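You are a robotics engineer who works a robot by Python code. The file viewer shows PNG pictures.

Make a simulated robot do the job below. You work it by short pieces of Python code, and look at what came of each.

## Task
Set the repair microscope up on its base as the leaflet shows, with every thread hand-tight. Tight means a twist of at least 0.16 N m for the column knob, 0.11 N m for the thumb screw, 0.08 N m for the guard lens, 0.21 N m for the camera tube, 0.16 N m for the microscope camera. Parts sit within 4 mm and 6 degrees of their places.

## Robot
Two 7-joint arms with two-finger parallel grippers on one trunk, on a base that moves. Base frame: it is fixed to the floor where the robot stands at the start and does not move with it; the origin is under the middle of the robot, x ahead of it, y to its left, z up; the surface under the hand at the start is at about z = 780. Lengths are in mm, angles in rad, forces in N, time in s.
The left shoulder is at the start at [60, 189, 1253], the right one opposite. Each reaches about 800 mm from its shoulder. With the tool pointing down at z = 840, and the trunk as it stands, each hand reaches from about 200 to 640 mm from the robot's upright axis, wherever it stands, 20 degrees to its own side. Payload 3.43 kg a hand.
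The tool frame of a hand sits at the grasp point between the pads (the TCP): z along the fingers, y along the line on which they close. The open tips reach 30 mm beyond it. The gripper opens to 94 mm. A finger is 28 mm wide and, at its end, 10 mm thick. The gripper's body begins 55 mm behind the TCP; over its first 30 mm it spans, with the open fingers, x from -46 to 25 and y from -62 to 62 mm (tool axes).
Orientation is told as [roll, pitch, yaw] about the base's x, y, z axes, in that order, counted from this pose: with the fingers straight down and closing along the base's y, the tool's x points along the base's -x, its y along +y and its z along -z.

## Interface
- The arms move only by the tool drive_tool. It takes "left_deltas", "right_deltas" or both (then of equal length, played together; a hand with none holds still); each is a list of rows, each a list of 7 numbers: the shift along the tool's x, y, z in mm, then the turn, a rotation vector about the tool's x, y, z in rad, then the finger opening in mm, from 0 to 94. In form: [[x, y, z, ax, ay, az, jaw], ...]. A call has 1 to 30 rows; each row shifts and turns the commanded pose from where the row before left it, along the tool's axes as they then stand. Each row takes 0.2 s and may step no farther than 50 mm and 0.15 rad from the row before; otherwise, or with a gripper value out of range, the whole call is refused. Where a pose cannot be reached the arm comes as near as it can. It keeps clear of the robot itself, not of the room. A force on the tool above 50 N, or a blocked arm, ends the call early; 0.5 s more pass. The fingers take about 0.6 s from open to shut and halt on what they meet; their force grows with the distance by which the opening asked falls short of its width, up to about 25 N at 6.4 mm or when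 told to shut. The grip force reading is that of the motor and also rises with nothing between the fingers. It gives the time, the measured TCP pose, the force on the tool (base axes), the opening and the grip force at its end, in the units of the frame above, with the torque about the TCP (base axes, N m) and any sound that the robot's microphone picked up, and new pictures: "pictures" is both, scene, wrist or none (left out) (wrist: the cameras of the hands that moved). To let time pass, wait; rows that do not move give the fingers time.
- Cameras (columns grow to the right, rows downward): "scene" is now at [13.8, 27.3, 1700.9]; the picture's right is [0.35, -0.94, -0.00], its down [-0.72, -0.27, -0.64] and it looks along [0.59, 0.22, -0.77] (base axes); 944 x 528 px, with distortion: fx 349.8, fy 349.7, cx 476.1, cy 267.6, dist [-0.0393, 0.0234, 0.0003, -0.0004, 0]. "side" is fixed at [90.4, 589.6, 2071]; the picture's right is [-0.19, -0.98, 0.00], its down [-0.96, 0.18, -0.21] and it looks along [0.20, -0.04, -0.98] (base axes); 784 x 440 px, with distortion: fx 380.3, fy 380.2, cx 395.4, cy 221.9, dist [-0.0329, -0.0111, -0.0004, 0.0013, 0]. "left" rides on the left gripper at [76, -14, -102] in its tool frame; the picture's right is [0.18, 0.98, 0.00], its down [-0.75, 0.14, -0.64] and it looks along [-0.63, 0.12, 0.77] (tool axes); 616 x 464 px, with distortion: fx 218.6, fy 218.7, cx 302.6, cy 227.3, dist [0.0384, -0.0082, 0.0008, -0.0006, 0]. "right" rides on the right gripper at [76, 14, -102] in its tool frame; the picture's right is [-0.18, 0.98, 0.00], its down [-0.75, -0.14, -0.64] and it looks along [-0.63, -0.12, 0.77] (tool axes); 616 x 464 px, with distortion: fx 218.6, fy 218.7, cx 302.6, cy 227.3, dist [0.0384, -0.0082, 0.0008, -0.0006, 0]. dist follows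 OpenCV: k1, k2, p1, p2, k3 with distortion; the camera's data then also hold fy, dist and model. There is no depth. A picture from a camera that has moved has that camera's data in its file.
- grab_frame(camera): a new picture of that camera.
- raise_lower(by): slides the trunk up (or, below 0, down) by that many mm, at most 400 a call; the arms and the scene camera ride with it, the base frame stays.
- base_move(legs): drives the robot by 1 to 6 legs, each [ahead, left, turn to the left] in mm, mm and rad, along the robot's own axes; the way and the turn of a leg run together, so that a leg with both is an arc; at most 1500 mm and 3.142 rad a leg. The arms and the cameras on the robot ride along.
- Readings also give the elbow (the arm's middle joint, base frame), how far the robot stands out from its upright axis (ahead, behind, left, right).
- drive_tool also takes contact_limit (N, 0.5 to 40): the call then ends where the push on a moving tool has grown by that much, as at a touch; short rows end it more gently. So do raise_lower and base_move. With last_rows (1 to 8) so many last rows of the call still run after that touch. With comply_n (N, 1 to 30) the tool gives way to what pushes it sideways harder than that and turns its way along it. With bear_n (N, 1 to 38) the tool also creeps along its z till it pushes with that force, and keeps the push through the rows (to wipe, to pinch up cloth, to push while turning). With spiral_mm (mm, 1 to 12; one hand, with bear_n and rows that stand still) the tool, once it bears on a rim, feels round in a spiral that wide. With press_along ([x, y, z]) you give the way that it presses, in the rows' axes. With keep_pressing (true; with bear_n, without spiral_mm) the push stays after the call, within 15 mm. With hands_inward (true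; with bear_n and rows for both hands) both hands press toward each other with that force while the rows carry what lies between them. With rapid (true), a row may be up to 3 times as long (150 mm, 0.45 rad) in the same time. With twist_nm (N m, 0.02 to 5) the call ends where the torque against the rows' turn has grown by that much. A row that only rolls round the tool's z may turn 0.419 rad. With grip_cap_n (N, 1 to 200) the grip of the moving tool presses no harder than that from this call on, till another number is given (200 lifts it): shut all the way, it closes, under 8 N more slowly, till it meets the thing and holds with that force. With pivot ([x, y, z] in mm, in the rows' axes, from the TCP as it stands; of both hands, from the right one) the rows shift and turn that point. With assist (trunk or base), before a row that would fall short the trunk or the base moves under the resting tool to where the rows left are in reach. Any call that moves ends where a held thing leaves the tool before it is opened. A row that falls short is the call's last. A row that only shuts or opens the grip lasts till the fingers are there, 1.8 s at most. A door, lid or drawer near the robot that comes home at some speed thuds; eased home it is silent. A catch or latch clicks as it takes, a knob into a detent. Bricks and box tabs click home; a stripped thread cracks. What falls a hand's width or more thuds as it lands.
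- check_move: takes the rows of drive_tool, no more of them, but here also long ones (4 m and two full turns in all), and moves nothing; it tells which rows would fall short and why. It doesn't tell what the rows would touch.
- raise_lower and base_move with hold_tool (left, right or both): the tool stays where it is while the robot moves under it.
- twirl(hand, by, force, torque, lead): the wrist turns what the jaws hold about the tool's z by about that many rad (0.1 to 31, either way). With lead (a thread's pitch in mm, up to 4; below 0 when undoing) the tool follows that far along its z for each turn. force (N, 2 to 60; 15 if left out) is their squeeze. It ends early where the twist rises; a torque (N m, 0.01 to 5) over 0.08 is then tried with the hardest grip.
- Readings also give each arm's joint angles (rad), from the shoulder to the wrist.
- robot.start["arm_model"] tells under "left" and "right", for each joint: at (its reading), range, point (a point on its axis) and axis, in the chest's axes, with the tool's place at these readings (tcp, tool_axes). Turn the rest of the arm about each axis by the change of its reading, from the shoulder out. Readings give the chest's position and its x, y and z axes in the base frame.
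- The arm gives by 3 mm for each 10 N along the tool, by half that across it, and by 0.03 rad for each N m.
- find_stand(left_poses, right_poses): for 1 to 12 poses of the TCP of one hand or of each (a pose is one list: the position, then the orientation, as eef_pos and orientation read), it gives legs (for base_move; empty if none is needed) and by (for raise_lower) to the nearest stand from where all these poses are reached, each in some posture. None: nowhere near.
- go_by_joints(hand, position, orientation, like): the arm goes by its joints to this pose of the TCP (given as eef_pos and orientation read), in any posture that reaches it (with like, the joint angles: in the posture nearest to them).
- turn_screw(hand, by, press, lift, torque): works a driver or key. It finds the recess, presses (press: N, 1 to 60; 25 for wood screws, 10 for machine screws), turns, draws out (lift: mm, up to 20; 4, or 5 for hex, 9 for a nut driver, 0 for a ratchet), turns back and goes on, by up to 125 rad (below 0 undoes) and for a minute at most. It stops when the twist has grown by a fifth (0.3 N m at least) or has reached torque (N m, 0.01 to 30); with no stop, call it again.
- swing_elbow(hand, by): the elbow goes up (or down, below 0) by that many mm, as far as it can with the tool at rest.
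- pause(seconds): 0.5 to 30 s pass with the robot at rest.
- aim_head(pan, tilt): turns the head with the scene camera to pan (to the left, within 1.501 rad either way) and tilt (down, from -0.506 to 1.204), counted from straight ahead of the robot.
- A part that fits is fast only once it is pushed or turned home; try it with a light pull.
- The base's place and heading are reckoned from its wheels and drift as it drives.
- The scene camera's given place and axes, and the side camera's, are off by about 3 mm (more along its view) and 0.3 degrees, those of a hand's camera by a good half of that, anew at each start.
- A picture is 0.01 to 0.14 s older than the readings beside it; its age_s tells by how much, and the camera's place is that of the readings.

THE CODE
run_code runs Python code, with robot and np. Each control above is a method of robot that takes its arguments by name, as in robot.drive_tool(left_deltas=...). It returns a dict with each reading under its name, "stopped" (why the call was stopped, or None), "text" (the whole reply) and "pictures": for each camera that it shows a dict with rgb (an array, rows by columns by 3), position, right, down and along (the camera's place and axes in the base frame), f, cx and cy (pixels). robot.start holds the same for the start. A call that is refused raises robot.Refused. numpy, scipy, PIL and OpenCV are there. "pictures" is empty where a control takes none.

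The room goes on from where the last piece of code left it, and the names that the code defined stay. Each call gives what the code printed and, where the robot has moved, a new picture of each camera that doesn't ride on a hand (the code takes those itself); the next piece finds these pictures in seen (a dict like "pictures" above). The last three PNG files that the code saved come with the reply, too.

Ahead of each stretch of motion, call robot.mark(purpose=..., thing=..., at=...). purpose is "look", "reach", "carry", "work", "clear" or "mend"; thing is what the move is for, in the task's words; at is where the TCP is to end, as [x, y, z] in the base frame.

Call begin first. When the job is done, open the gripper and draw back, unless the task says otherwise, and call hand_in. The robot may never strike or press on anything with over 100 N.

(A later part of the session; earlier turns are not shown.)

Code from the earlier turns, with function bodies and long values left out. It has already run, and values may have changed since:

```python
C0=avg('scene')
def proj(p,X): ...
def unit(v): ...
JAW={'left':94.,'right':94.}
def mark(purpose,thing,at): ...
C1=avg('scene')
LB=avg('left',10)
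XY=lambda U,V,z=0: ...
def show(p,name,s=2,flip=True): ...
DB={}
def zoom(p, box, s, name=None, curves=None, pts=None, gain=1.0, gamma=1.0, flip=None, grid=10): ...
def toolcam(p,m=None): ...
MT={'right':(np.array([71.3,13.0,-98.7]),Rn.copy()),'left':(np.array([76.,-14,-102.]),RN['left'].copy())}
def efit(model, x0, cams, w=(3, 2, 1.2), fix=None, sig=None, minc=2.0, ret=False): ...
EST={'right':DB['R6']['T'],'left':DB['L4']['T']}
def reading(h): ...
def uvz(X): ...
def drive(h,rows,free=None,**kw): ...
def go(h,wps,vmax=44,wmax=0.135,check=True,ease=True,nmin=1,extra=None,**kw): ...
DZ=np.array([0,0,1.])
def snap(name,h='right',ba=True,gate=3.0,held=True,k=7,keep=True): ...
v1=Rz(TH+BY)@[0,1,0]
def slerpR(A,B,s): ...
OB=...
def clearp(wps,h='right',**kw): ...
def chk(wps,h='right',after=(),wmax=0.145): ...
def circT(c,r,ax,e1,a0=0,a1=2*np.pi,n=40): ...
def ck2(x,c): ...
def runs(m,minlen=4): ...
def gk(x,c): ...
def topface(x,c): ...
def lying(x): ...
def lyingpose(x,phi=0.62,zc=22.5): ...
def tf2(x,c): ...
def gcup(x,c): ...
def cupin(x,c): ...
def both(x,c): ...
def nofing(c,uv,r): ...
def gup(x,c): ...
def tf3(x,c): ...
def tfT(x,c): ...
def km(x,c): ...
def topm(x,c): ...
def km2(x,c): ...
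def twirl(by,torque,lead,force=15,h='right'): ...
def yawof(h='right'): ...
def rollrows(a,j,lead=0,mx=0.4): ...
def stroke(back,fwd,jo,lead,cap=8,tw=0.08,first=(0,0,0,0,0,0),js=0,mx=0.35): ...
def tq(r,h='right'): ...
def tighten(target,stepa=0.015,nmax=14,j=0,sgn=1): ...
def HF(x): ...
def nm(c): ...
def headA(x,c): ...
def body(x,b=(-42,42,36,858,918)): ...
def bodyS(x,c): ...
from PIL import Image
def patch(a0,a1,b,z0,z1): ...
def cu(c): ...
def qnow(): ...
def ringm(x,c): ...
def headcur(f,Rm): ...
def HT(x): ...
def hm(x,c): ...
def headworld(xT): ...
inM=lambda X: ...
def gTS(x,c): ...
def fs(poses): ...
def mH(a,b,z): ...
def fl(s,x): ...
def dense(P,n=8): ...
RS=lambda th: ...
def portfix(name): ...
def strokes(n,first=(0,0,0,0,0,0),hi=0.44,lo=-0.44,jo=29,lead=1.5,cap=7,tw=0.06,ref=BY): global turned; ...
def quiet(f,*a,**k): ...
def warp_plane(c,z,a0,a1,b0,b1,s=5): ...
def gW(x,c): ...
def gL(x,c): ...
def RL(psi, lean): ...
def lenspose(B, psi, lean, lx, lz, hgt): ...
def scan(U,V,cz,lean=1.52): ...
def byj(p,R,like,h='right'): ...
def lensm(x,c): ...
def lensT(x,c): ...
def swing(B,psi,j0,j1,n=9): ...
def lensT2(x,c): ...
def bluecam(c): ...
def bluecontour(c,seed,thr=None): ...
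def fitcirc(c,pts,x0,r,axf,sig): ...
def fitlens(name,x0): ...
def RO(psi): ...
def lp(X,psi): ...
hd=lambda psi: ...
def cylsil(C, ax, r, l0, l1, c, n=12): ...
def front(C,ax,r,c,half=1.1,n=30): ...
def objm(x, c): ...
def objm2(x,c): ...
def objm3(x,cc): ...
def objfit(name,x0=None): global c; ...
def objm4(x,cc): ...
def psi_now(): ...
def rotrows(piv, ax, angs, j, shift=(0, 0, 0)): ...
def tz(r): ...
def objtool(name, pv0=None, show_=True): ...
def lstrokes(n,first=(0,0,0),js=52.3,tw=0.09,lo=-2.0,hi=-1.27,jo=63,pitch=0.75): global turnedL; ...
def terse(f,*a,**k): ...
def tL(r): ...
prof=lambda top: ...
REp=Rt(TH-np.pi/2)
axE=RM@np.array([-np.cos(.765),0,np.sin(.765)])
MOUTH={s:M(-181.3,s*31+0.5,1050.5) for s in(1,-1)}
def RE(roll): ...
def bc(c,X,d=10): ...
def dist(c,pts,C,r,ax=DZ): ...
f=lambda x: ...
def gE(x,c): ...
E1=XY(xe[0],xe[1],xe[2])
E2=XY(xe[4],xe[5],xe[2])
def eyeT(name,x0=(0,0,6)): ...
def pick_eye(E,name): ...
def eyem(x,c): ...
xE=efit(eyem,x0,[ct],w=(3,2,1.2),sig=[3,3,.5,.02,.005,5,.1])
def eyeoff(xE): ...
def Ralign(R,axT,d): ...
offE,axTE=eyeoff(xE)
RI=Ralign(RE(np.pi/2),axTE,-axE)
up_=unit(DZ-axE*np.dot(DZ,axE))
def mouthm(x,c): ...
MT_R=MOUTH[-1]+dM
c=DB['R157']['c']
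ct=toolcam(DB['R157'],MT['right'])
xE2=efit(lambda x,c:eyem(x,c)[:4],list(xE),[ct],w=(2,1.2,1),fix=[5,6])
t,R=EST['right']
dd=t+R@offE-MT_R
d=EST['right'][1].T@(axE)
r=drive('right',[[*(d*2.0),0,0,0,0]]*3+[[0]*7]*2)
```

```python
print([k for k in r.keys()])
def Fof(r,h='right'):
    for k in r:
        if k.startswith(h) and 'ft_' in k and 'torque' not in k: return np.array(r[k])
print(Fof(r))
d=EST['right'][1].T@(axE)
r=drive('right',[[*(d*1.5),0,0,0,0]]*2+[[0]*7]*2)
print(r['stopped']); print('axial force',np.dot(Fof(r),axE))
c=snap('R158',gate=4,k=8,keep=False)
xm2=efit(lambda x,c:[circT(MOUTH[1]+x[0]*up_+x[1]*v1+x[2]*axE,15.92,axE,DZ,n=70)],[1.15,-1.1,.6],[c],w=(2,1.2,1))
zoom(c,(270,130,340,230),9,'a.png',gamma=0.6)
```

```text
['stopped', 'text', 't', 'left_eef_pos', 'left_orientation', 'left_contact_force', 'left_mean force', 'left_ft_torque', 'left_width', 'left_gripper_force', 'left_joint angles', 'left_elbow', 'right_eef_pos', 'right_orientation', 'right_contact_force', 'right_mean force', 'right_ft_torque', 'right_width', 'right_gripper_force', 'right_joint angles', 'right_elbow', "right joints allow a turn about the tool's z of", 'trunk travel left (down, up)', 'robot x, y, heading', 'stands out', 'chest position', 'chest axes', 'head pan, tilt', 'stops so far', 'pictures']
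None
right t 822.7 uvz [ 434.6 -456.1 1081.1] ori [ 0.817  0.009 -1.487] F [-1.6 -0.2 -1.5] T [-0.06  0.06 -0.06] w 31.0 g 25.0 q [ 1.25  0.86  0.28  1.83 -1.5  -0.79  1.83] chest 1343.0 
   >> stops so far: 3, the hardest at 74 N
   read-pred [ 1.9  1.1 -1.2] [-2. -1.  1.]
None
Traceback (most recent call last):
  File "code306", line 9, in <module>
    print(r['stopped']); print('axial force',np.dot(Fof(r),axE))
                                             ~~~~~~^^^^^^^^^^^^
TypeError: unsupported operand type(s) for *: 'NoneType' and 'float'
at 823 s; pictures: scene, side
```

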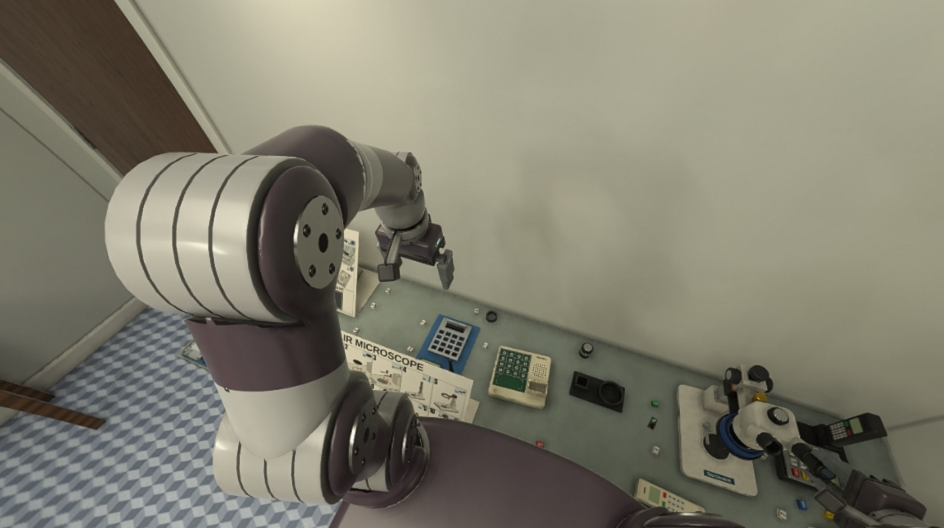

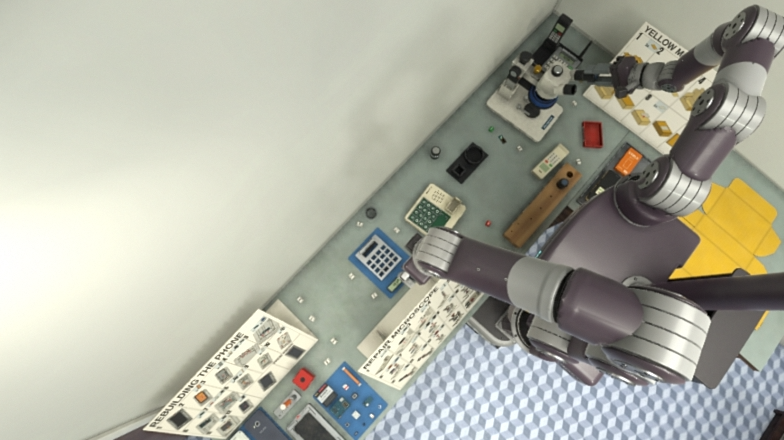

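```python
def Fof(r,h='right'):
    return np.array(r.get(h+'_mean force',r[h+'_contact_force']))
print(uvz(Fof(r)),np.dot(Fof(r),axE))
c=snap('R158',gate=4,k=8,keep=False)
xm2=efit(lambda x,c:[circT(MOUTH[1]+x[0]*up_+x[1]*v1+x[2]*axE,15.92,axE,DZ,n=70)],[1.15,-1.1,.6],[c],w=(2,1.2,1))
ct=toolcam(DB['R158'],MT['right'])
xE3=efit(lambda x,c:eyem(x,c)[:4],list(xE2),[ct],w=(2,1.2,1),fix=[5,6])
t,R=EST['right']; o3,a3=eyeoff(xE3); dd=t+R@o3-(MOUTH[-1]+xm2[0]*up_+xm2[1]*v1+xm2[2]*axE); print('depth',-np.dot(dd,axE))
zoom(c,(270,130,340,230),9,'a.png',gamma=0.6)
```

```text
[-0.39  -0.694 -0.93 ] -0.32714704810726314
R158 {'R156': 87, 'R136': 6, 'R35': 2, 'R51': 0, 'R45': 0, 'R63': 3, 'R52': 1, 'R100': 1}
BA 60 pics 3581 pts med px 0.17 mount [ 72.031  13.005 -99.04 ] [ 0.631 -2.719 -2.638] drift {6: array([7.311, 3.454, 9.403])}
   R158 inl 82 true-read [-0.3  0.2 -0.3  2.9  0.4  1.7]
   est [ 433.8  -456.45 1081.3 ] [ 0.815  0.011 -1.488]
   fit [ 1.613 -1.299  0.666] n 70 med 0.09
   fit [ 2.986  0.408  3.57   0.031  0.003 55.316 11.604] n 98 med 0.17
depth 16.751997473941728
at 823 s; pictures: a.png
```

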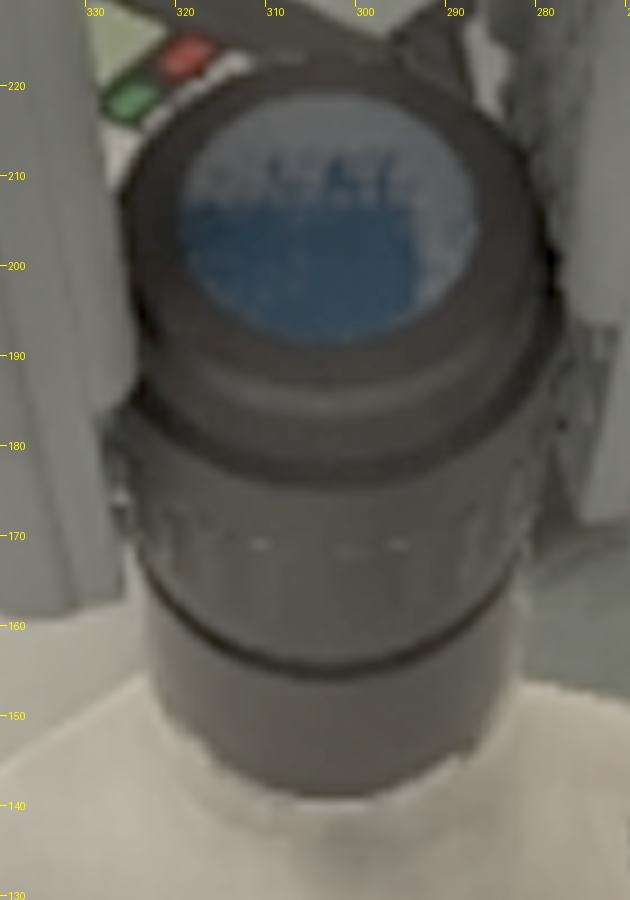

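```python
import os,glob
print(list(DB.keys()))
fs_=sorted(glob.glob('*.png'),key=os.path.getmtime); print(fs_)
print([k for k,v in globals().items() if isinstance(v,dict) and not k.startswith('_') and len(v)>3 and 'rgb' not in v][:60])
```

```text
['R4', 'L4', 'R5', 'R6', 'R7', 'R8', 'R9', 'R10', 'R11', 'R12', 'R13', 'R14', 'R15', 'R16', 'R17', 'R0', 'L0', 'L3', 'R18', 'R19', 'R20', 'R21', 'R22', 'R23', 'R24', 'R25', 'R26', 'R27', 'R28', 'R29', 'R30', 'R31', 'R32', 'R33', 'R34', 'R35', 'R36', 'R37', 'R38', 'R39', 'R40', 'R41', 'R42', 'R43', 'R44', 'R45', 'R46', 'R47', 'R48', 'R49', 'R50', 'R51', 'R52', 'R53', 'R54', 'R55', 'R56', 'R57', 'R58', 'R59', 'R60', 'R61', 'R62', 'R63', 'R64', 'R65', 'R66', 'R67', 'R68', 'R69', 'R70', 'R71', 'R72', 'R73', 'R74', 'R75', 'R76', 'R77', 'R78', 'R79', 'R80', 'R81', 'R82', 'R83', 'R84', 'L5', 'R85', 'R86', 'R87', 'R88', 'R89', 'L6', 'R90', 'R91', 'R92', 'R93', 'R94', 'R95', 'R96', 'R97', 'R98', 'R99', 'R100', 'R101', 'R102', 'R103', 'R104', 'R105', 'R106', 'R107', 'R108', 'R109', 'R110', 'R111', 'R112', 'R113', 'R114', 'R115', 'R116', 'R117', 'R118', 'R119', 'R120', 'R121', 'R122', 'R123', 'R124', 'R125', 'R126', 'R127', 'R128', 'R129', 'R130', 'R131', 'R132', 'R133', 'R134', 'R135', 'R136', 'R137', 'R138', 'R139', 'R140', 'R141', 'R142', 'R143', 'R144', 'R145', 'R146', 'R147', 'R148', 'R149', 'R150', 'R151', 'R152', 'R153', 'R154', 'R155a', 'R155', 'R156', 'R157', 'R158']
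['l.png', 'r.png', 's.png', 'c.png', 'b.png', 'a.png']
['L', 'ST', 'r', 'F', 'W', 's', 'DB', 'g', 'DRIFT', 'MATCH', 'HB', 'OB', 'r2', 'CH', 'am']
at 823 s; pictures: none, as the robot has not moved
```

```python
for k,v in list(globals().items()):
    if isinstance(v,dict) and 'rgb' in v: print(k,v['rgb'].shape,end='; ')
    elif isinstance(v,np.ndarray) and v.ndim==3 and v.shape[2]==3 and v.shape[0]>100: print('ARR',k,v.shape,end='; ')
print()
Lc=XY(330,400,920)
for n,p in DB.items():
    c=p['c']; d=Lc-c['position']; z=np.dot(d,c['along'])
    if z>50:
        uv=proj(c,np.array([Lc]))[0]
        if 0<uv[0]<616 and 0<uv[1]<464: print(n,np.round(np.linalg.norm(d)),np.round(uv),end=' | ')
```

```text
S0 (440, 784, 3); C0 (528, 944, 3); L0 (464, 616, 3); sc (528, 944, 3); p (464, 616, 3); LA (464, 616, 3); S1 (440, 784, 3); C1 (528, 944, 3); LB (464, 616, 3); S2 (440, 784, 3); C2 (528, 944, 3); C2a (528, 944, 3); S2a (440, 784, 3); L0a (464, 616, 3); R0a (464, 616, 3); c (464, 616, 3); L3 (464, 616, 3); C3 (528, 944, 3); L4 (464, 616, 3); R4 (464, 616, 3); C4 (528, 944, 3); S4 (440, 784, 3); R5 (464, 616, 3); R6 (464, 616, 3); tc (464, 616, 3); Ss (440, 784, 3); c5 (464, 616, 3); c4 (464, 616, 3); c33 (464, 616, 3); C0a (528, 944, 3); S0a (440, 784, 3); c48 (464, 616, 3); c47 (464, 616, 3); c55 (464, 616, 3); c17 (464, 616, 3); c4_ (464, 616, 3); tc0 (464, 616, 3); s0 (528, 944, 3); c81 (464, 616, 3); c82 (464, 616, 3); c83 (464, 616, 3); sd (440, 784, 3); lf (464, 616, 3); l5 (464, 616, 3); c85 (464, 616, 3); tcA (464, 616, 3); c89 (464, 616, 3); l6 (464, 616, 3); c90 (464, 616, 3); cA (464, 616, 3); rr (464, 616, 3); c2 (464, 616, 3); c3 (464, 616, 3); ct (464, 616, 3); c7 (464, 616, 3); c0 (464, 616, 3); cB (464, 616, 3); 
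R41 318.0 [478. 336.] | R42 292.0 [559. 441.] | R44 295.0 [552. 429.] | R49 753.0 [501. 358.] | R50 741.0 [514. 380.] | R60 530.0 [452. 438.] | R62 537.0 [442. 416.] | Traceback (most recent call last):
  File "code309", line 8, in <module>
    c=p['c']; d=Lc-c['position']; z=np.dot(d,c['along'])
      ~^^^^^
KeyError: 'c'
at 823 s; pictures: none, as the robot has not moved
```

```python
ims=[globals()[k]['rgb'][::-1,::-1] for k in ['LA','LB','L3','L4']]
Image.fromarray(np.vstack([np.hstack(ims[:2]),np.hstack(ims[2:])])).save('a.png')
Image.fromarray(np.vstack([C0['rgb'],C1['rgb']])).save('b.png')
```

```text
at 823 s; pictures: a.png, b.png
```

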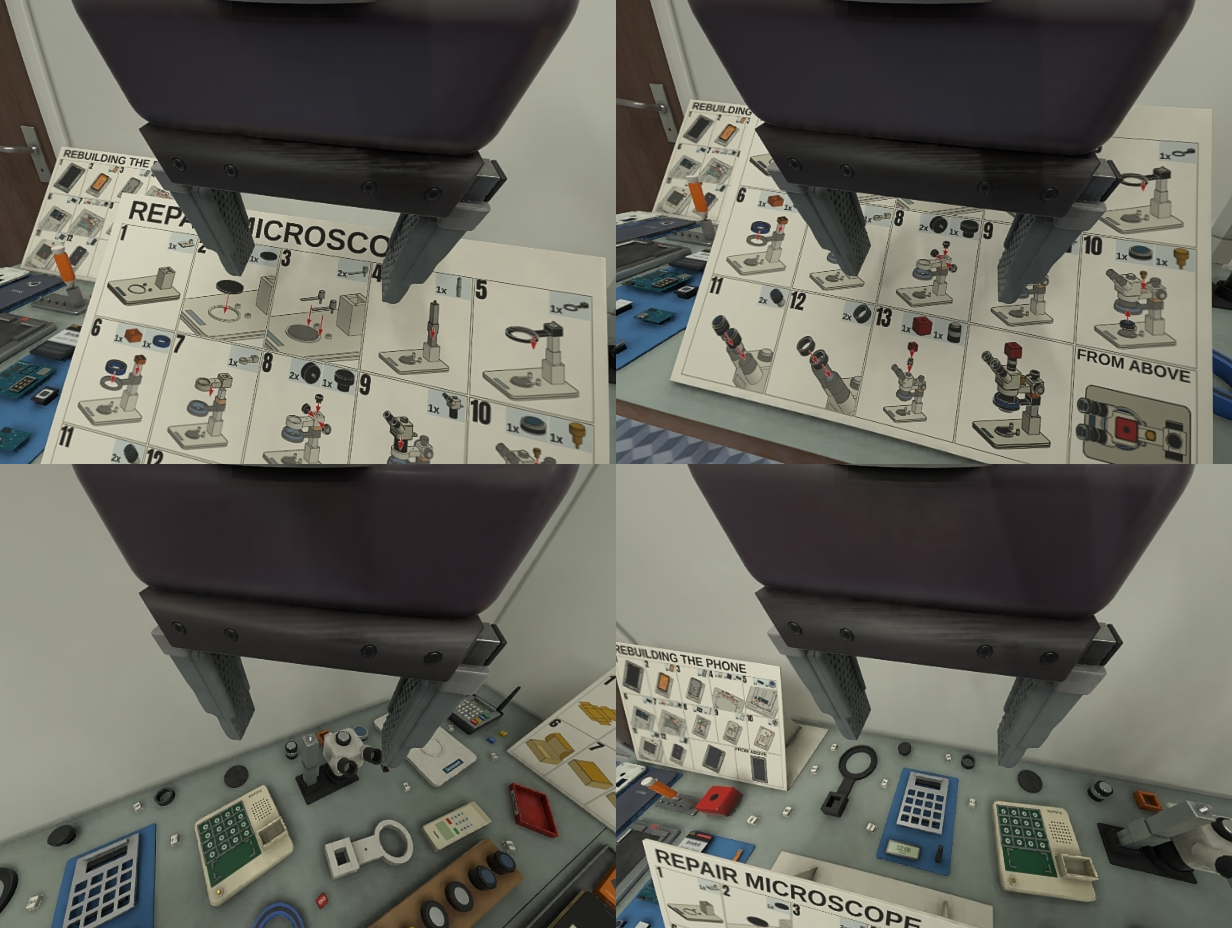

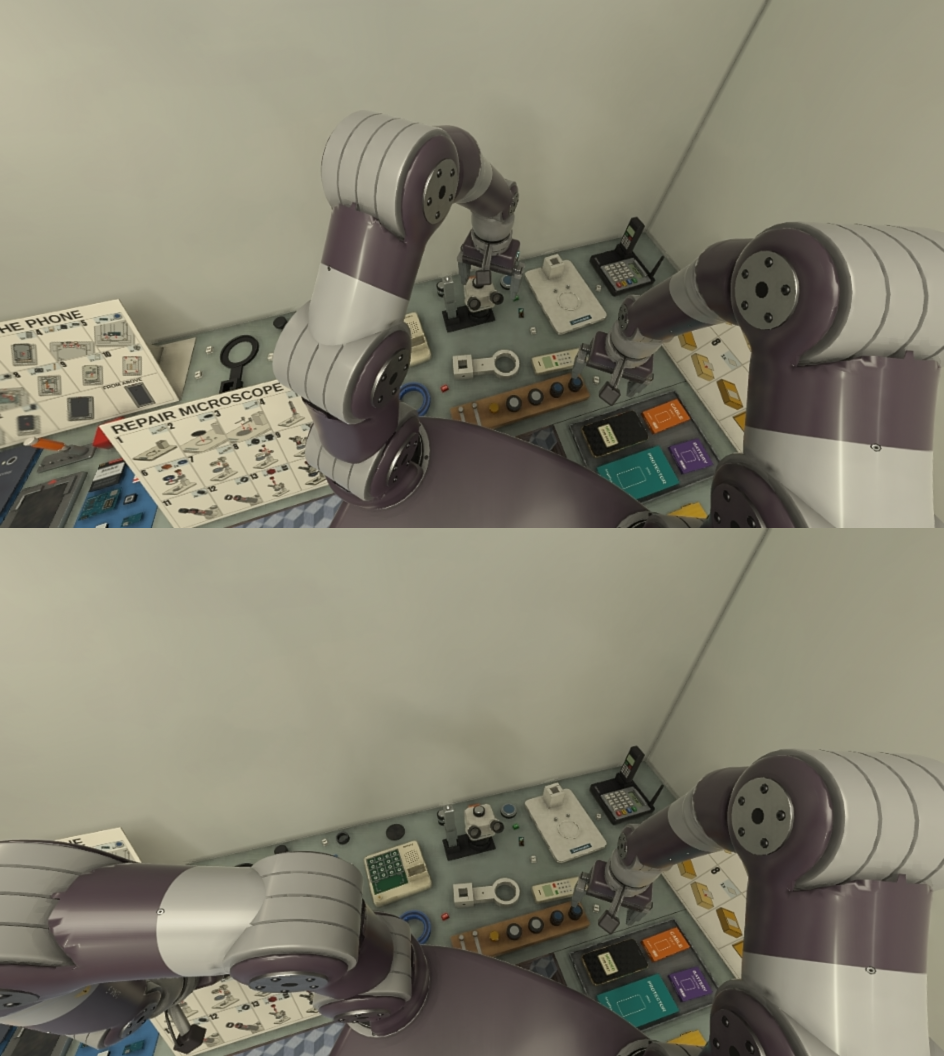

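```python
im=Image.fromarray(LB['rgb'][::-1,::-1].copy())
im.crop((50,260,350,440)).resize((1500,900),Image.BICUBIC).save('a.png')
im.crop((330,310,590,464)).resize((1560,924),Image.BICUBIC).save('b.png')
```

```text
at 823 s; pictures: a.png, b.png
```

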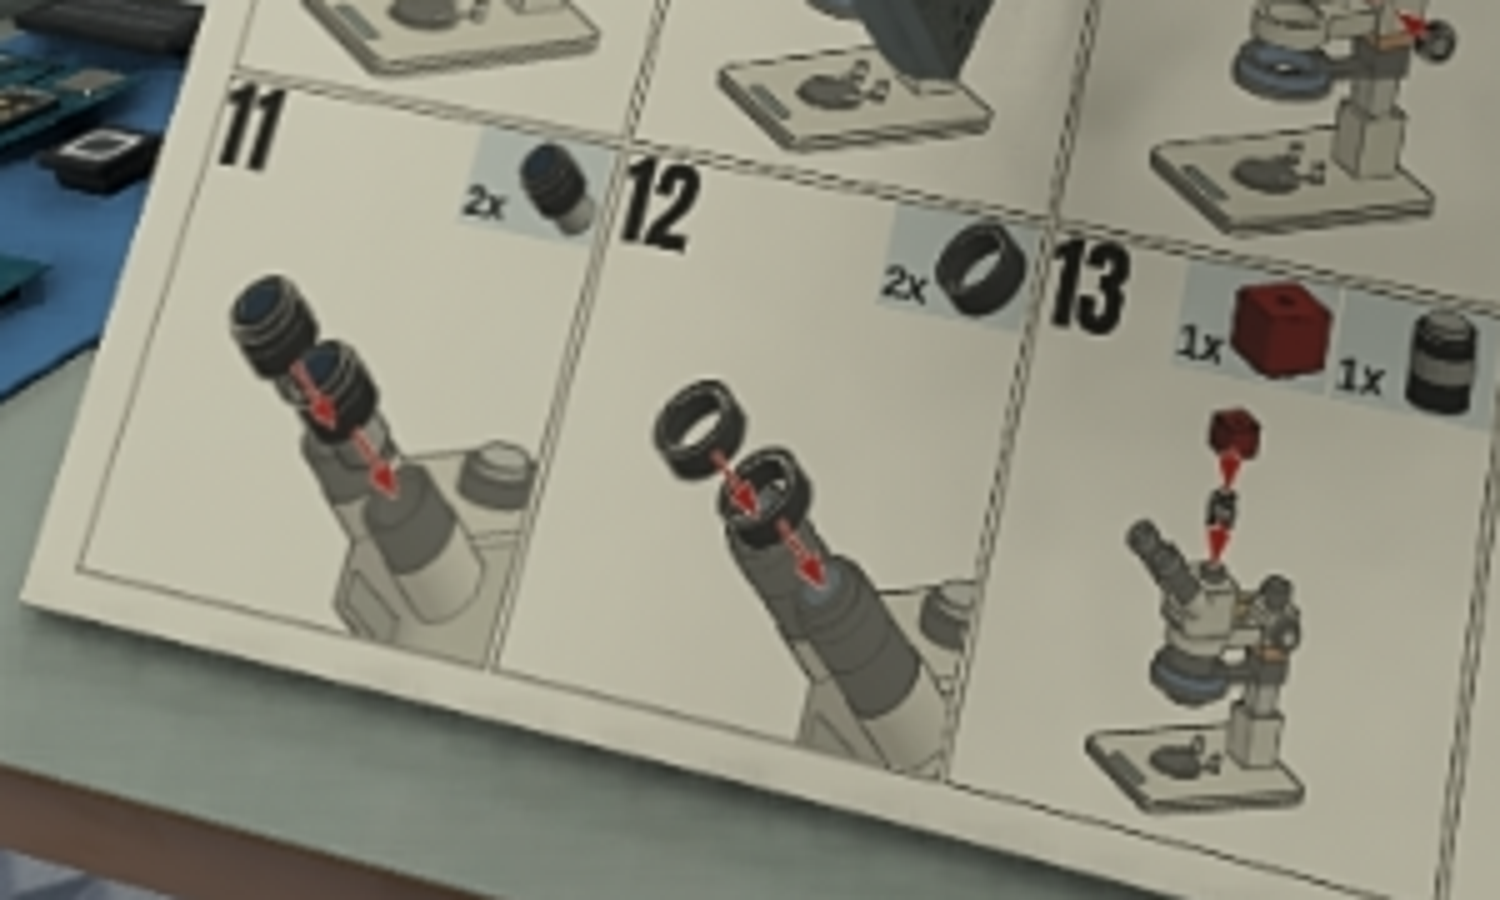

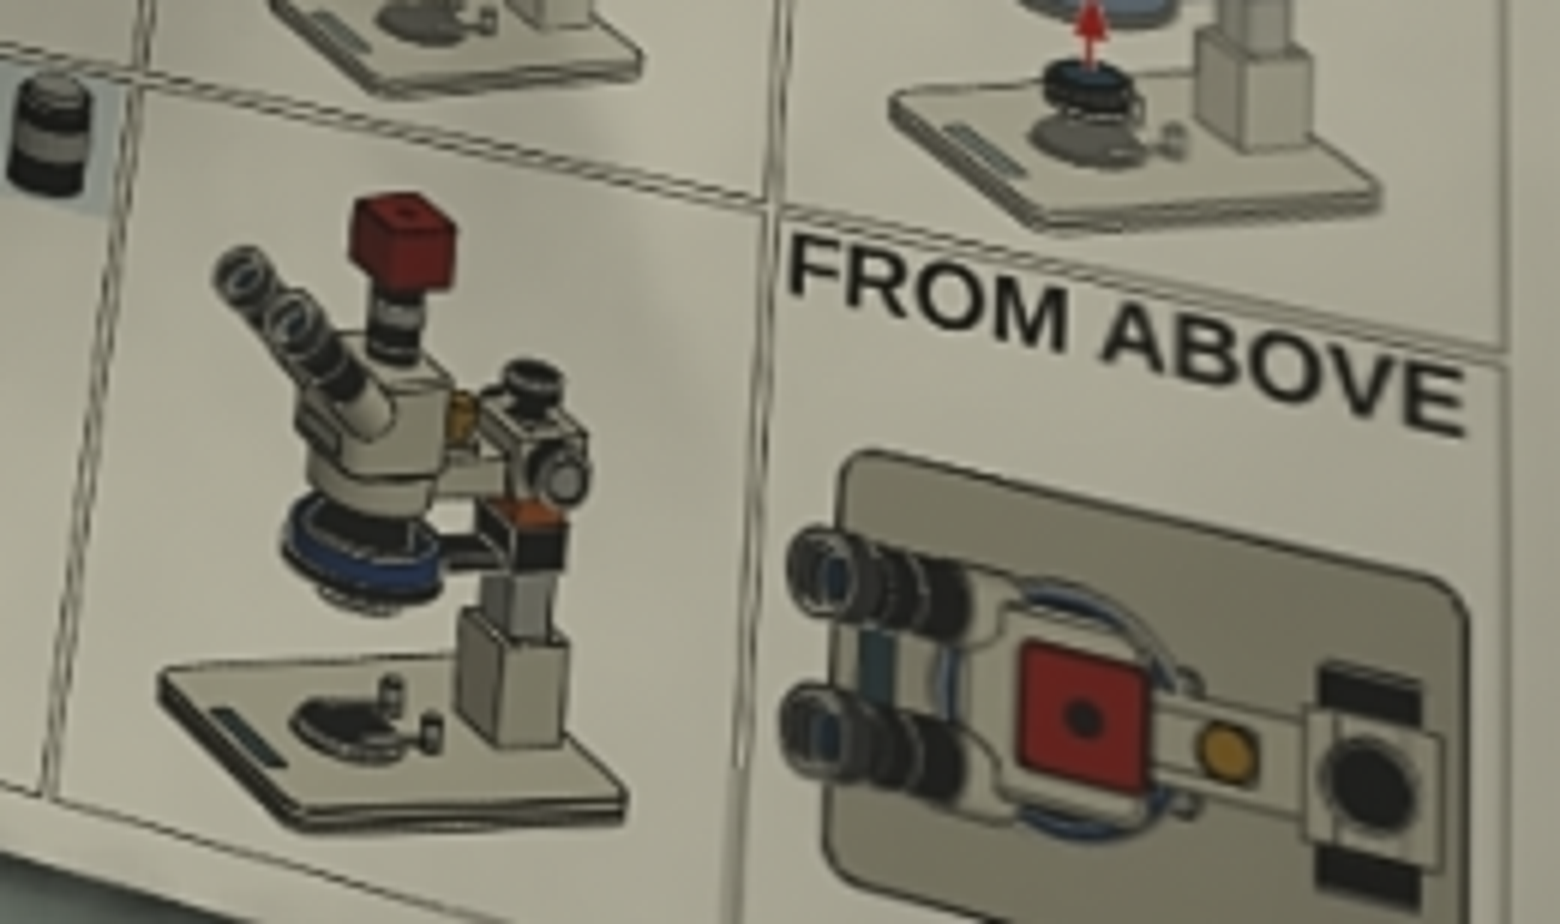

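```python
mark('work','eyepiece',EST['right'][0]-5*axE)
d=EST['right'][1].T@(-axE)
r=drive('right',[[*(d*2.5),0,0,0,0]]*2+[[0]*7]*7,bear_n=15)
print(r['stopped'], [k for k in r if 'sound' in k or 'hear' in k]); print('axial force',np.dot(Fof(r),axE)); print(r['text'][:300])
c=snap('R159',gate=4,k=8,keep=False)
xm2=efit(lambda x,c:[circT(MOUTH[1]+x[0]*up_+x[1]*v1+x[2]*axE,15.92,axE,DZ,n=70)],[1.15,-1.1,.6],[c],w=(2,1.2,1))
zoom(c,(270,130,340,230),9,'a.png',gamma=0.6)
```

```text
right t 824.6 uvz [ 438.1 -456.2 1076.8] ori [ 0.815  0.007 -1.488] F [-11.6  -3.2   9.6] T [-0.05  0.19 -0.03] w 31.0 g 24.6 q [ 1.23  0.87  0.28  1.81 -1.48 -0.78  1.82] chest 1342.4 
   >> stops so far: 3, the hardest at 74 N
None []
axial force 14.490170214026524
t: 824.6
left_eef_pos: [154.2, 523.3, 1309.7]
left_orientation: [0.001, -0.102, 0.641]
left_contact_force: [0.8, -0.5, -0.2]
left_mean force: [0.09, 0.07, 0.19]
left_ft_torque: [0.0, 0.01, 0.01]
left_width: 93.8
left_gripper_force: 0.1
left_joint angles: [0.272, -0.197, 0.389, 2.021, 0.037, 0.833, -
R159 {'R156': 76, 'R136': 6, 'R35': 2, 'R51': 0, 'R45': 0, 'R52': 0, 'R63': 3, 'R100': 0}
BA 60 pics 3572 pts med px 0.17 mount [ 72.006  12.992 -98.979] [ 0.472 -2.629 -2.615] drift {6: array([7.395, 3.516, 9.545])}
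   R159 inl 69 true-read [ 0.1 -0.   0.4  0.5  0.5  2.3]
   est [ 437.58 -456.41 1077.2 ] [ 0.815  0.009 -1.489]
   fit [ 1.434 -1.773 -0.527] n 70 med 0.09
at 825 s; pictures: scene, side, a.png
```

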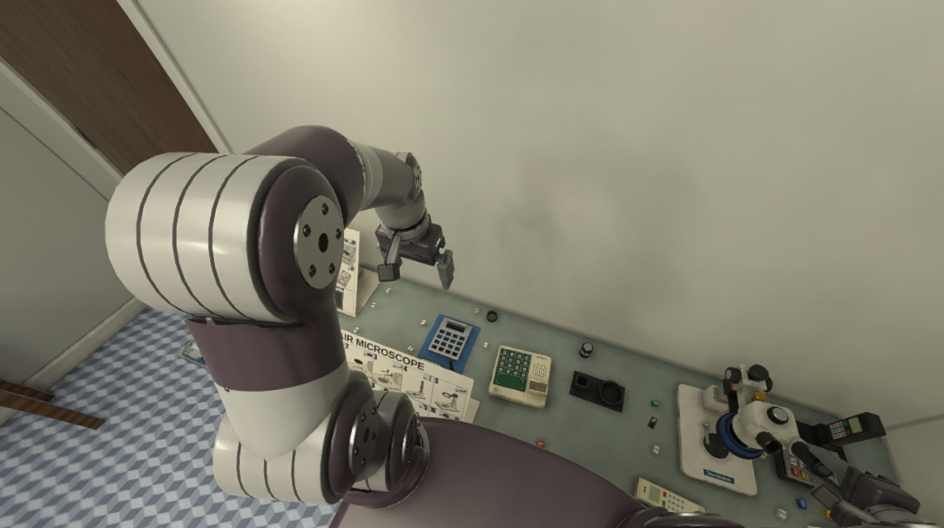

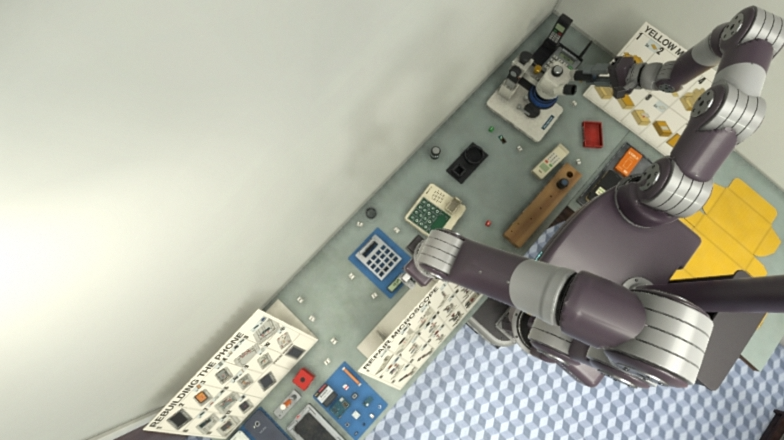

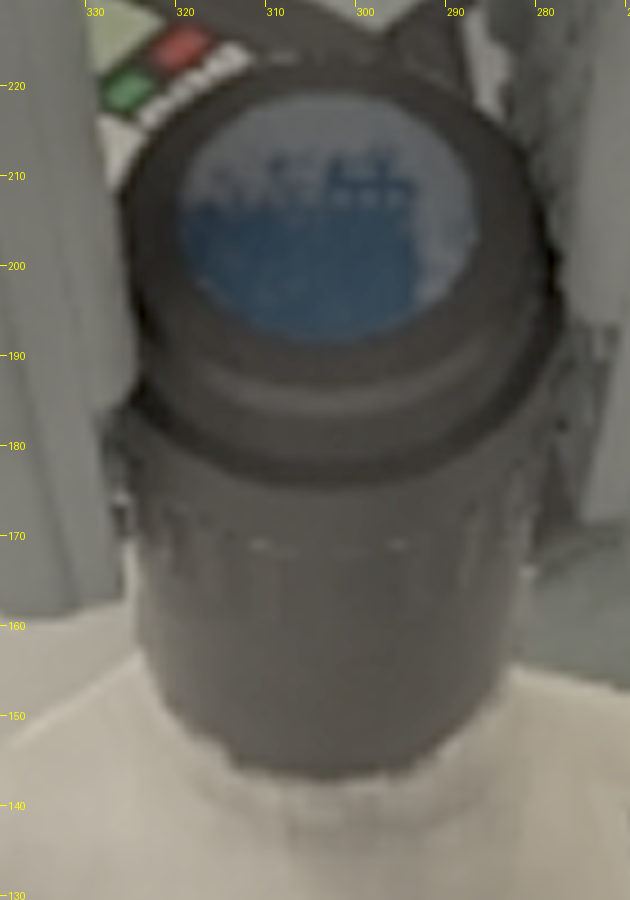

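```python
mark('work','eyepiece',EST['right'][0]+2*axE)
def pulltest(ax,first=5,stepmm=1.5,fmin=2.0,maxmove=3.5,nmax=5):
    p0=reading('right')[0].copy(); d=EST['right'][1].T@unit(ax); j=JAW['right']
    for i in range(nmax):
        s=first if i==0 else stepmm
        r=quiet(drive,'right',[[*(d*s),0,0,0,j]]+[[0,0,0,0,0,0,j]]*2)
        f=np.dot(Fof(r),unit(ax)); mv=np.dot(reading('right')[0]-p0,unit(ax)); print('  pull',i,'F %.2f moved %.2f'%(f,mv),r['stopped'])
        if f<-fmin: return True
        if mv>maxmove: return False
    return None
```

```text
at 825 s; pictures: none, as the robot has not moved
```

```python
print(pulltest(axE,first=5.5))
```

```text
right t 825.3 uvz [ 438.2 -456.2 1077.3] ori [ 0.817  0.01  -1.485] F [-3.  -2.1  2.6] T [-0.04  0.11 -0.06] w 31.0 g 24.5 q [ 1.24  0.87  0.28  1.82 -1.48 -0.79  1.82] chest 1342.5 

  pull 0 F 4.79 moved 0.35 None
right t 826.0 uvz [ 437.4 -456.4 1077.7] ori [ 0.817  0.011 -1.487] F [-0.7 -1.1  0.5] T [-0.07  0.07 -0.08] w 31.0 g 24.4 q [ 1.24  0.86  0.29  1.82 -1.48 -0.79  1.82] chest 1344.0 

  pull 1 F 1.93 moved 1.22 None
right t 826.7 uvz [ 437.6 -456.8 1078.2] ori [ 0.816  0.01  -1.486] F [-0.1 -0.2 -1.6] T [-0.01  0.05 -0.04] w 31.0 g 24.8 q [ 1.24  0.86  0.28  1.82 -1.49 -0.79  1.83] chest 1344.0 

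  pull 2 F 0.28 moved 1.50 None
right t 827.4 uvz [ 436.1 -455.4 1079.5] ori [ 0.818  0.01  -1.486] F [-0.2 -0.3 -0.2] T [-0.    0.05 -0.03] w 31.0 g 24.4 q [ 1.25  0.86  0.28  1.82 -1.49 -0.79  1.82] chest 1344.0 

  pull 3 F -0.31 moved 3.41 None
right t 828.1 uvz [ 435.2 -454.9 1080.9] ori [ 0.817  0.01  -1.485] F [-1.  -1.1 -1.2] T [-0.04  0.09 -0.04] w 31.0 g 24.7 q [ 1.25  0.86  0.28  1.83 -1.49 -0.79  1.82] chest 1344.0 

  pull 4 F -0.55 moved 4.98 None
False
at 828 s; pictures: scene, side
```

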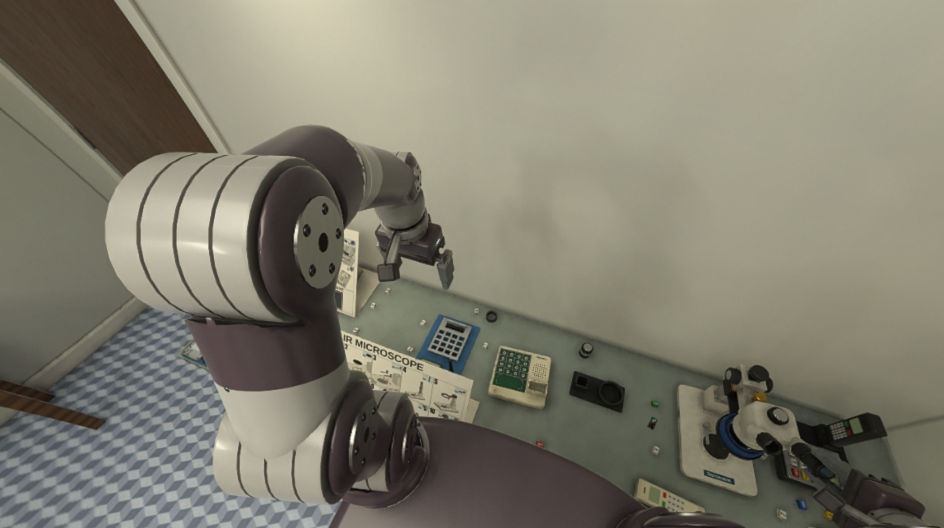

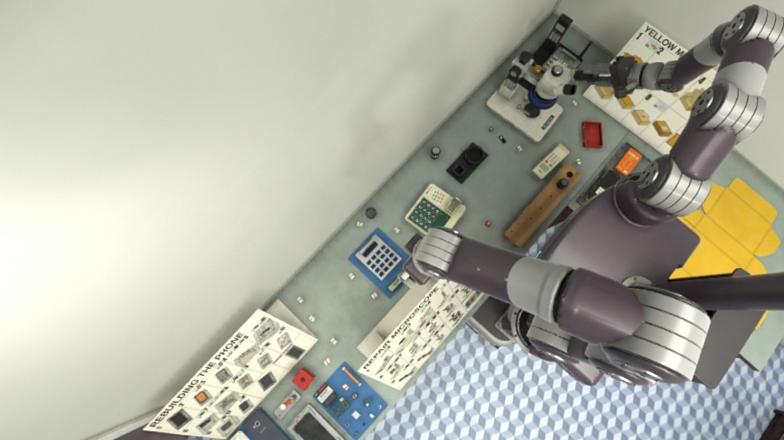

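```python
mark('work','eyepiece',MT_R-22*axE-RI@offE)
d=EST['right'][1].T@axE
r=drive('right',[[*(d*s),0,0,0,0] for s in (5,8,8,3)]+[[*(-d*s),0,0,0,0] for s in (3,4,5,5,5,3)],contact_limit=10)
print(r['stopped'])
r=drive('right',[[*(-d*1.5),0,0,0,0]]*2+[[0]*7]*6,bear_n=12); print('axial',np.dot(Fof(r),axE))
print(pulltest(axE,first=6,stepmm=0.8,fmin=1.0,maxmove=3.0,nmax=8))
```

```text
right t 830.8 uvz [ 435.4 -455.  1080.4] ori [ 0.817  0.011 -1.485] F [-1.4 -1.3 -1.7] T [0.04 0.04 0.01] w 31.0 g 24.7 q [ 1.25  0.86  0.28  1.82 -1.49 -0.79  1.83] chest 1344.0 
   >> stops so far: 3, the hardest at 74 N
   read-pred [0.  1.  0.2] [1. 0. 1.]
None
right t 832.5 uvz [ 437.8 -456.5 1078.2] ori [ 0.814  0.007 -1.487] F [-8.6 -2.3  7.6] T [-0.1   0.21 -0.02] w 31.0 g 25.3 q [ 1.24  0.87  0.28  1.82 -1.48 -0.78  1.82] chest 1343.2 
   >> stops so far: 3, the hardest at 74 N
axial 10.567619141769194
right t 833.2 uvz [ 436.9 -455.  1078. ] ori [ 0.814  0.009 -1.487] F [-2.5 -1.8 -0.8] T [-0.13  0.15 -0.08] w 31.0 g 24.6 q [ 1.24  0.86  0.29  1.82 -1.48 -0.78  1.82] chest 1342.7 

  pull 0 F 1.69 moved 0.46 None
right t 833.9 uvz [ 436.8 -455.4 1078.2] ori [ 0.815  0.01  -1.485] F [-1.  -1.  -2.3] T [-0.05  0.12 -0.01] w 31.0 g 24.7 q [ 1.24  0.86  0.28  1.82 -1.49 -0.79  1.83] chest 1342.7 

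  pull 1 F -0.76 moved 0.63 None
right t 834.6 uvz [ 435.5 -455.4 1079.6] ori [ 0.817  0.008 -1.485] F [-0.3 -1.6 -2.6] T [-0.03  0.08 -0.04] w 31.0 g 25.2 q [ 1.24  0.86  0.29  1.83 -1.49 -0.79  1.82] chest 1342.8 

  pull 2 F -1.22 moved 2.58 None
True
at 835 s; pictures: scene, side
```

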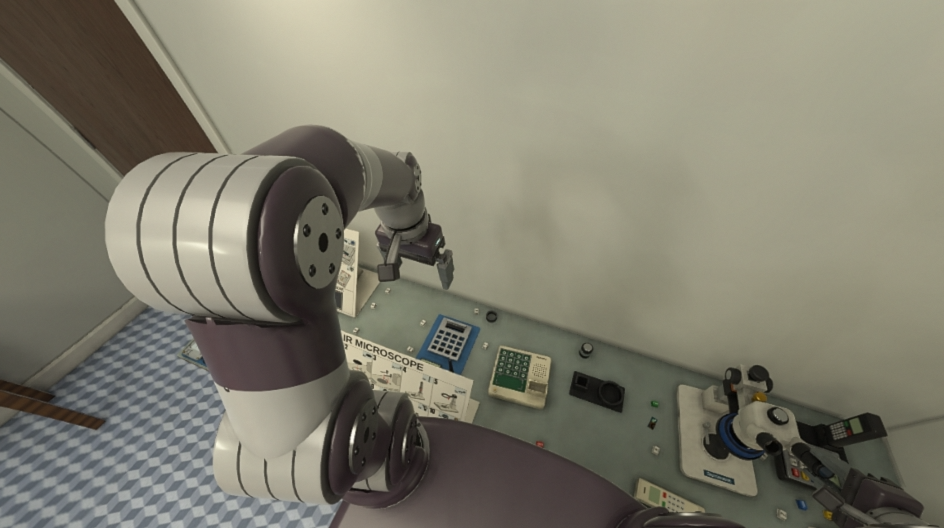

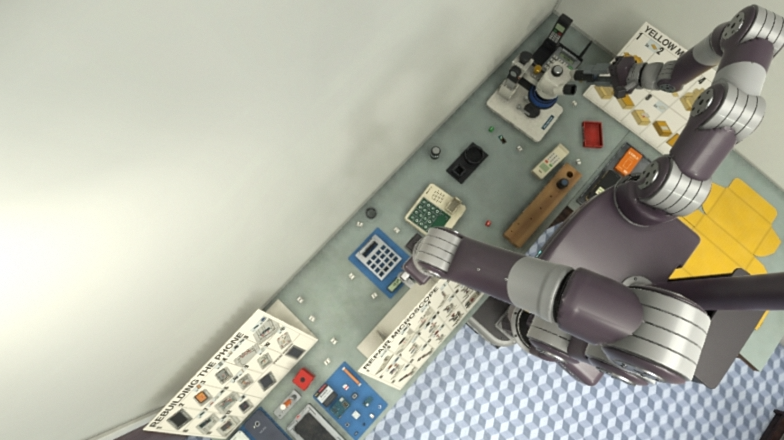

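```python
c=snap('R160',gate=4,k=8,keep=False)
xm2=efit(lambda x,c:[circT(MOUTH[1]+x[0]*up_+x[1]*v1+x[2]*axE,15.92,axE,DZ,n=70)],[1.15,-1.1,.6],[c],w=(2,1.2,1))
ims=[zoom(DB[n]['c'],(275,132,332,185),9,None,gamma=0.6) for n in ('R157','R158','R159','R160')]
Image.fromarray(np.vstack([np.hstack([np.array(i) for i in ims[:2]]),np.hstack([np.array(i) for i in ims[2:]])])).save('a.png')
```

```text
R160 {'R156': 90, 'R136': 6, 'R35': 3, 'R51': 1, 'R45': 1, 'R52': 0, 'R63': 4, 'R100': 2}
BA 60 pics 3578 pts med px 0.17 mount [ 72.021  12.998 -99.019] [ 0.566 -2.677 -2.63 ] drift {6: array([7.343, 3.481, 9.425])}
   R160 inl 84 true-read [0.  0.  0.1 2.3 0.3 2.5]
   est [ 435.07 -455.66 1079.75] [ 0.816  0.01  -1.488]
   fit [ 1.484 -0.688  1.056] n 70 med 0.06
at 835 s; pictures: a.png
```

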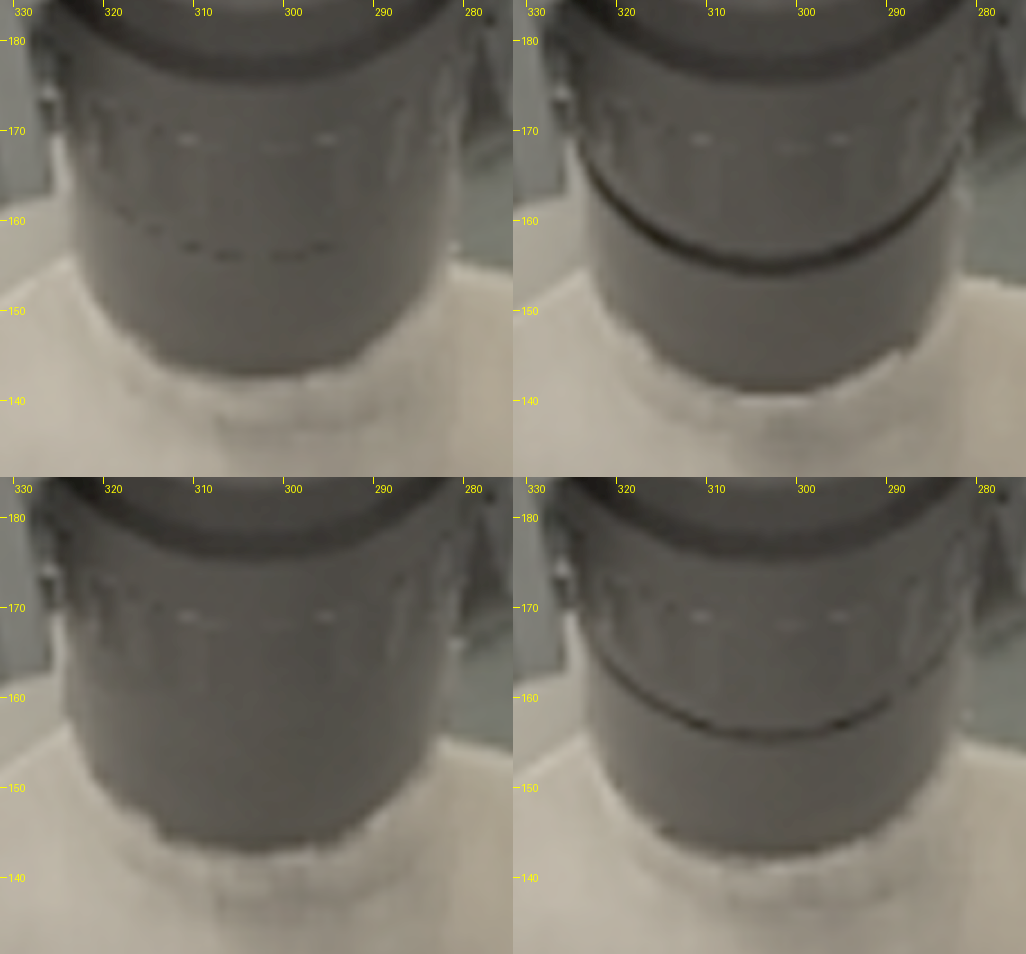

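```python
print(OB.keys()); print(uvz(E1), uvz(E2))
```

```text
dict_keys(['bench', 'wall', 'rack', 'base', 'tower', 'column', 'block', 'stud', 'beam', 'armring', 'bracket', 'brring', 'light', 'clips', 'eye1', 'ctube', 'cream', 'phone', 'handset', 'antenna', 'leaflet', 'mailer', 'kL', 'kR', 'cup2', 'deskphone', 'keypad', 'ant', 'cknob', 'stand', 'head', 'port', 'objective', 'tubeL', 'tubeR', 'tab', 'thumb', 'lens'])
[ 275.546 -260.432  837.97 ] [ 275.925 -311.786  837.97 ]
at 835 s; pictures: none, as the robot has not moved
```

```python
MT_L=MOUTH[1]+1.3*up_-1.05*v1+0.5*axE
t,R=EST['right']
w1=t+axE*48
G1=E1+[0,0,6]
Rmid=slerpR(RI,REp,0.55)
wpsE=[(w1,RI,46),(XY(335,-370,1040),Rmid,46),(G1+[0,0,90],REp,46),(G1+[0,0,38],REp,46)]
JAW0=JAW['right']; JAW['right']=46
clearp(wpsE,skip=('tubeR',)); JAW['right']=JAW0
chk(wpsE,after=[(G1,REp)])
```

```text
   clear: [(('fingers', 'eye1'), 11.7, 10), (('fingers', 'rack'), 43.5, 10), (('fingers', 'tubeL'), 46.8, 0), (('fingers', 'cream'), 51.2, 10)]
  rows 10 k 1 every row is in reach
at 835 s; pictures: scene, side
```

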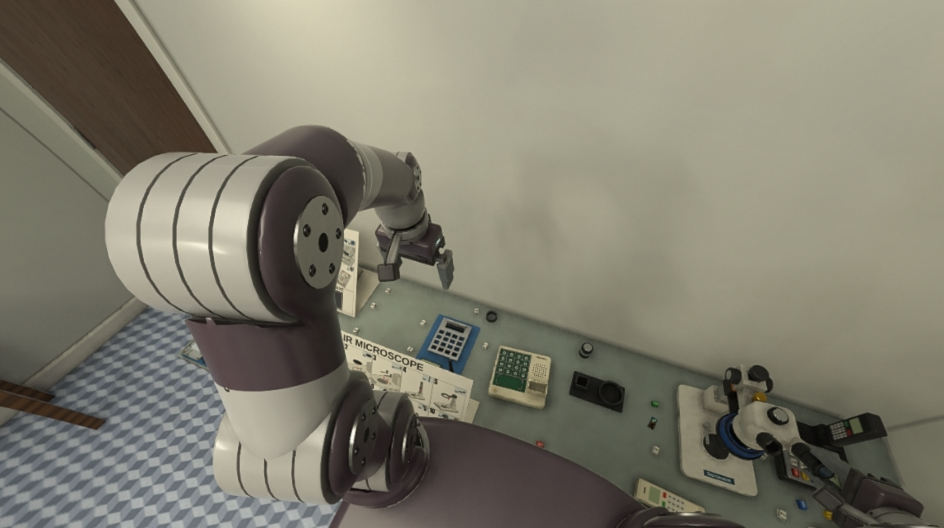

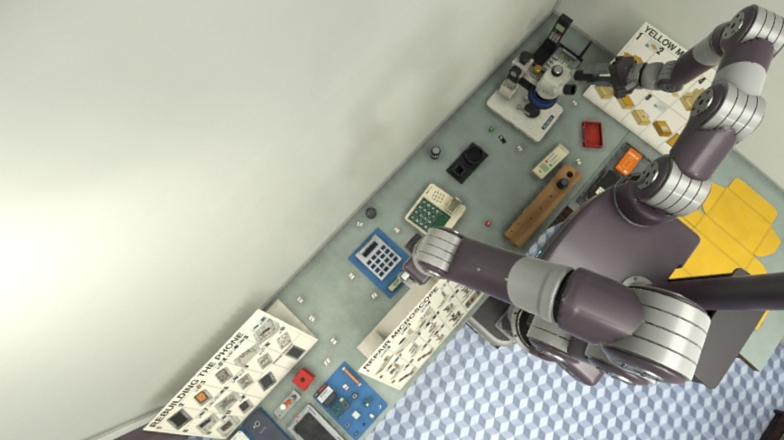

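```python
mark('work','eyepiece',EST['right'][0]-2*axE)
d=EST['right'][1].T@(-axE)
r=drive('right',[[*(d*2),0,0,0,0]]*2+[[0]*7]*2,contact_limit=8); print(np.dot(Fof(r),axE))
mark('clear','eyepiece',EST['right'][0]+48*axE)
r=drive('right',[[0,0,0,0,0,0,46]])
t,R=EST['right']; w1=t+axE*48
r=go('right',[(w1,RI,46)],vmax=20)
print(r['stopped'])
c=snap('R161',gate=4,k=8,keep=False); show(DB['R161'],'a.png',2.5)
if not r['stopped']:
    mark('reach','eyepiece',G1)
    r=go('right',wpsE[1:]); print(r['stopped'])
    c=snap('R162',gate=5,k=8,keep=False); show(DB['R162'],'b.png',2.5)
```

```text
right t 835.6 uvz [ 437.1 -457.  1078.2] ori [ 0.817  0.008 -1.485] F [-3.3 -1.7  0.9] T [-0.09  0.12 -0.05] w 31.0 g 25.0 q [ 1.24  0.86  0.28  1.82 -1.48 -0.78  1.82] chest 1342.8 
   >> stops so far: 3, the hardest at 74 N
   read-pred [-0.9 -1.5  1.2] [-2. -1.  4.]
3.160096490236392
right t 837.0 uvz [ 438.1 -456.4 1079.8] ori [ 0.815  0.012 -1.487] F [ 0.1 -0.4 -0.5] T [ 0.    0.04 -0.03] w 45.8 g 0.1 q [ 1.24  0.86  0.28  1.82 -1.49 -0.78  1.83] chest 1342.0 
   >> stops so far: 3, the hardest at 74 N
   read-pred [ 0.4 -0.5  2.5] [2. 1. 1.]
right t 838.3 uvz [ 405.9 -456.7 1109.3] ori [ 0.815  0.011 -1.487] F [-0.4  0.2 -0.4] T [ 0.01  0.   -0.03] w 45.8 g 0.0 q [ 1.33  0.77  0.26  1.91 -1.6  -0.8   1.86] chest 1342.0 
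   >> stops so far: 3, the hardest at 74 N
   read-pred [ 2.6  1.8 -1.9] [0. 1. 0.]
None
R161 {'R156': 114, 'R136': 3, 'R45': 1, 'R35': 0, 'R63': 1, 'R51': 0, 'R100': 1, 'R39': 3}
BA 60 pics 3609 pts med px 0.17 mount [ 71.962  12.983 -98.952] [ 0.315 -2.275 -2.486] drift {6: array([7.423, 3.654, 9.859])}
   R161 inl 100 true-read [-0.7  0.6  0.5 -1.2  0.7  0.1]
   est [ 405.46 -456.38 1109.8 ] [ 0.816  0.011 -1.486]
right t 841.5 uvz [ 277.2 -261.8  881.4] ori [ 0.003  0.003 -1.566] F [-0.1  0.2 -0.3] T [ 0.01 -0.03 -0.03] w 45.8 g 0.1 q [ 0.9   0.8   1.24  1.48 -0.01 -0.38  0.7 ] chest 1342.0 
   >> stops so far: 3, the hardest at 74 N
   read-pred [ 1.7 -1.4 -0.6] [ 3. -3.  4.]
None
R162 {'R154': 98, 'R118': 13, 'R17': 16, 'R18': 6, 'R0': 20, 'R20': 0, 'R19': 2, 'R27': 1}
BA 60 pics 3576 pts med px 0.17 mount [ 71.992  12.975 -98.993] [ 0.306 -2.468 -2.634] drift {6: array([7.459, 3.6  , 9.871])}
   R162 inl 89 true-read [ 0.2  0.1  0.2 -0.5 -0.2 -2.1]
   est [ 276.79 -262.2   881.83] [ 0.005  0.004 -1.564]
at 842 s; pictures: scene, side, a.png, b.png
```

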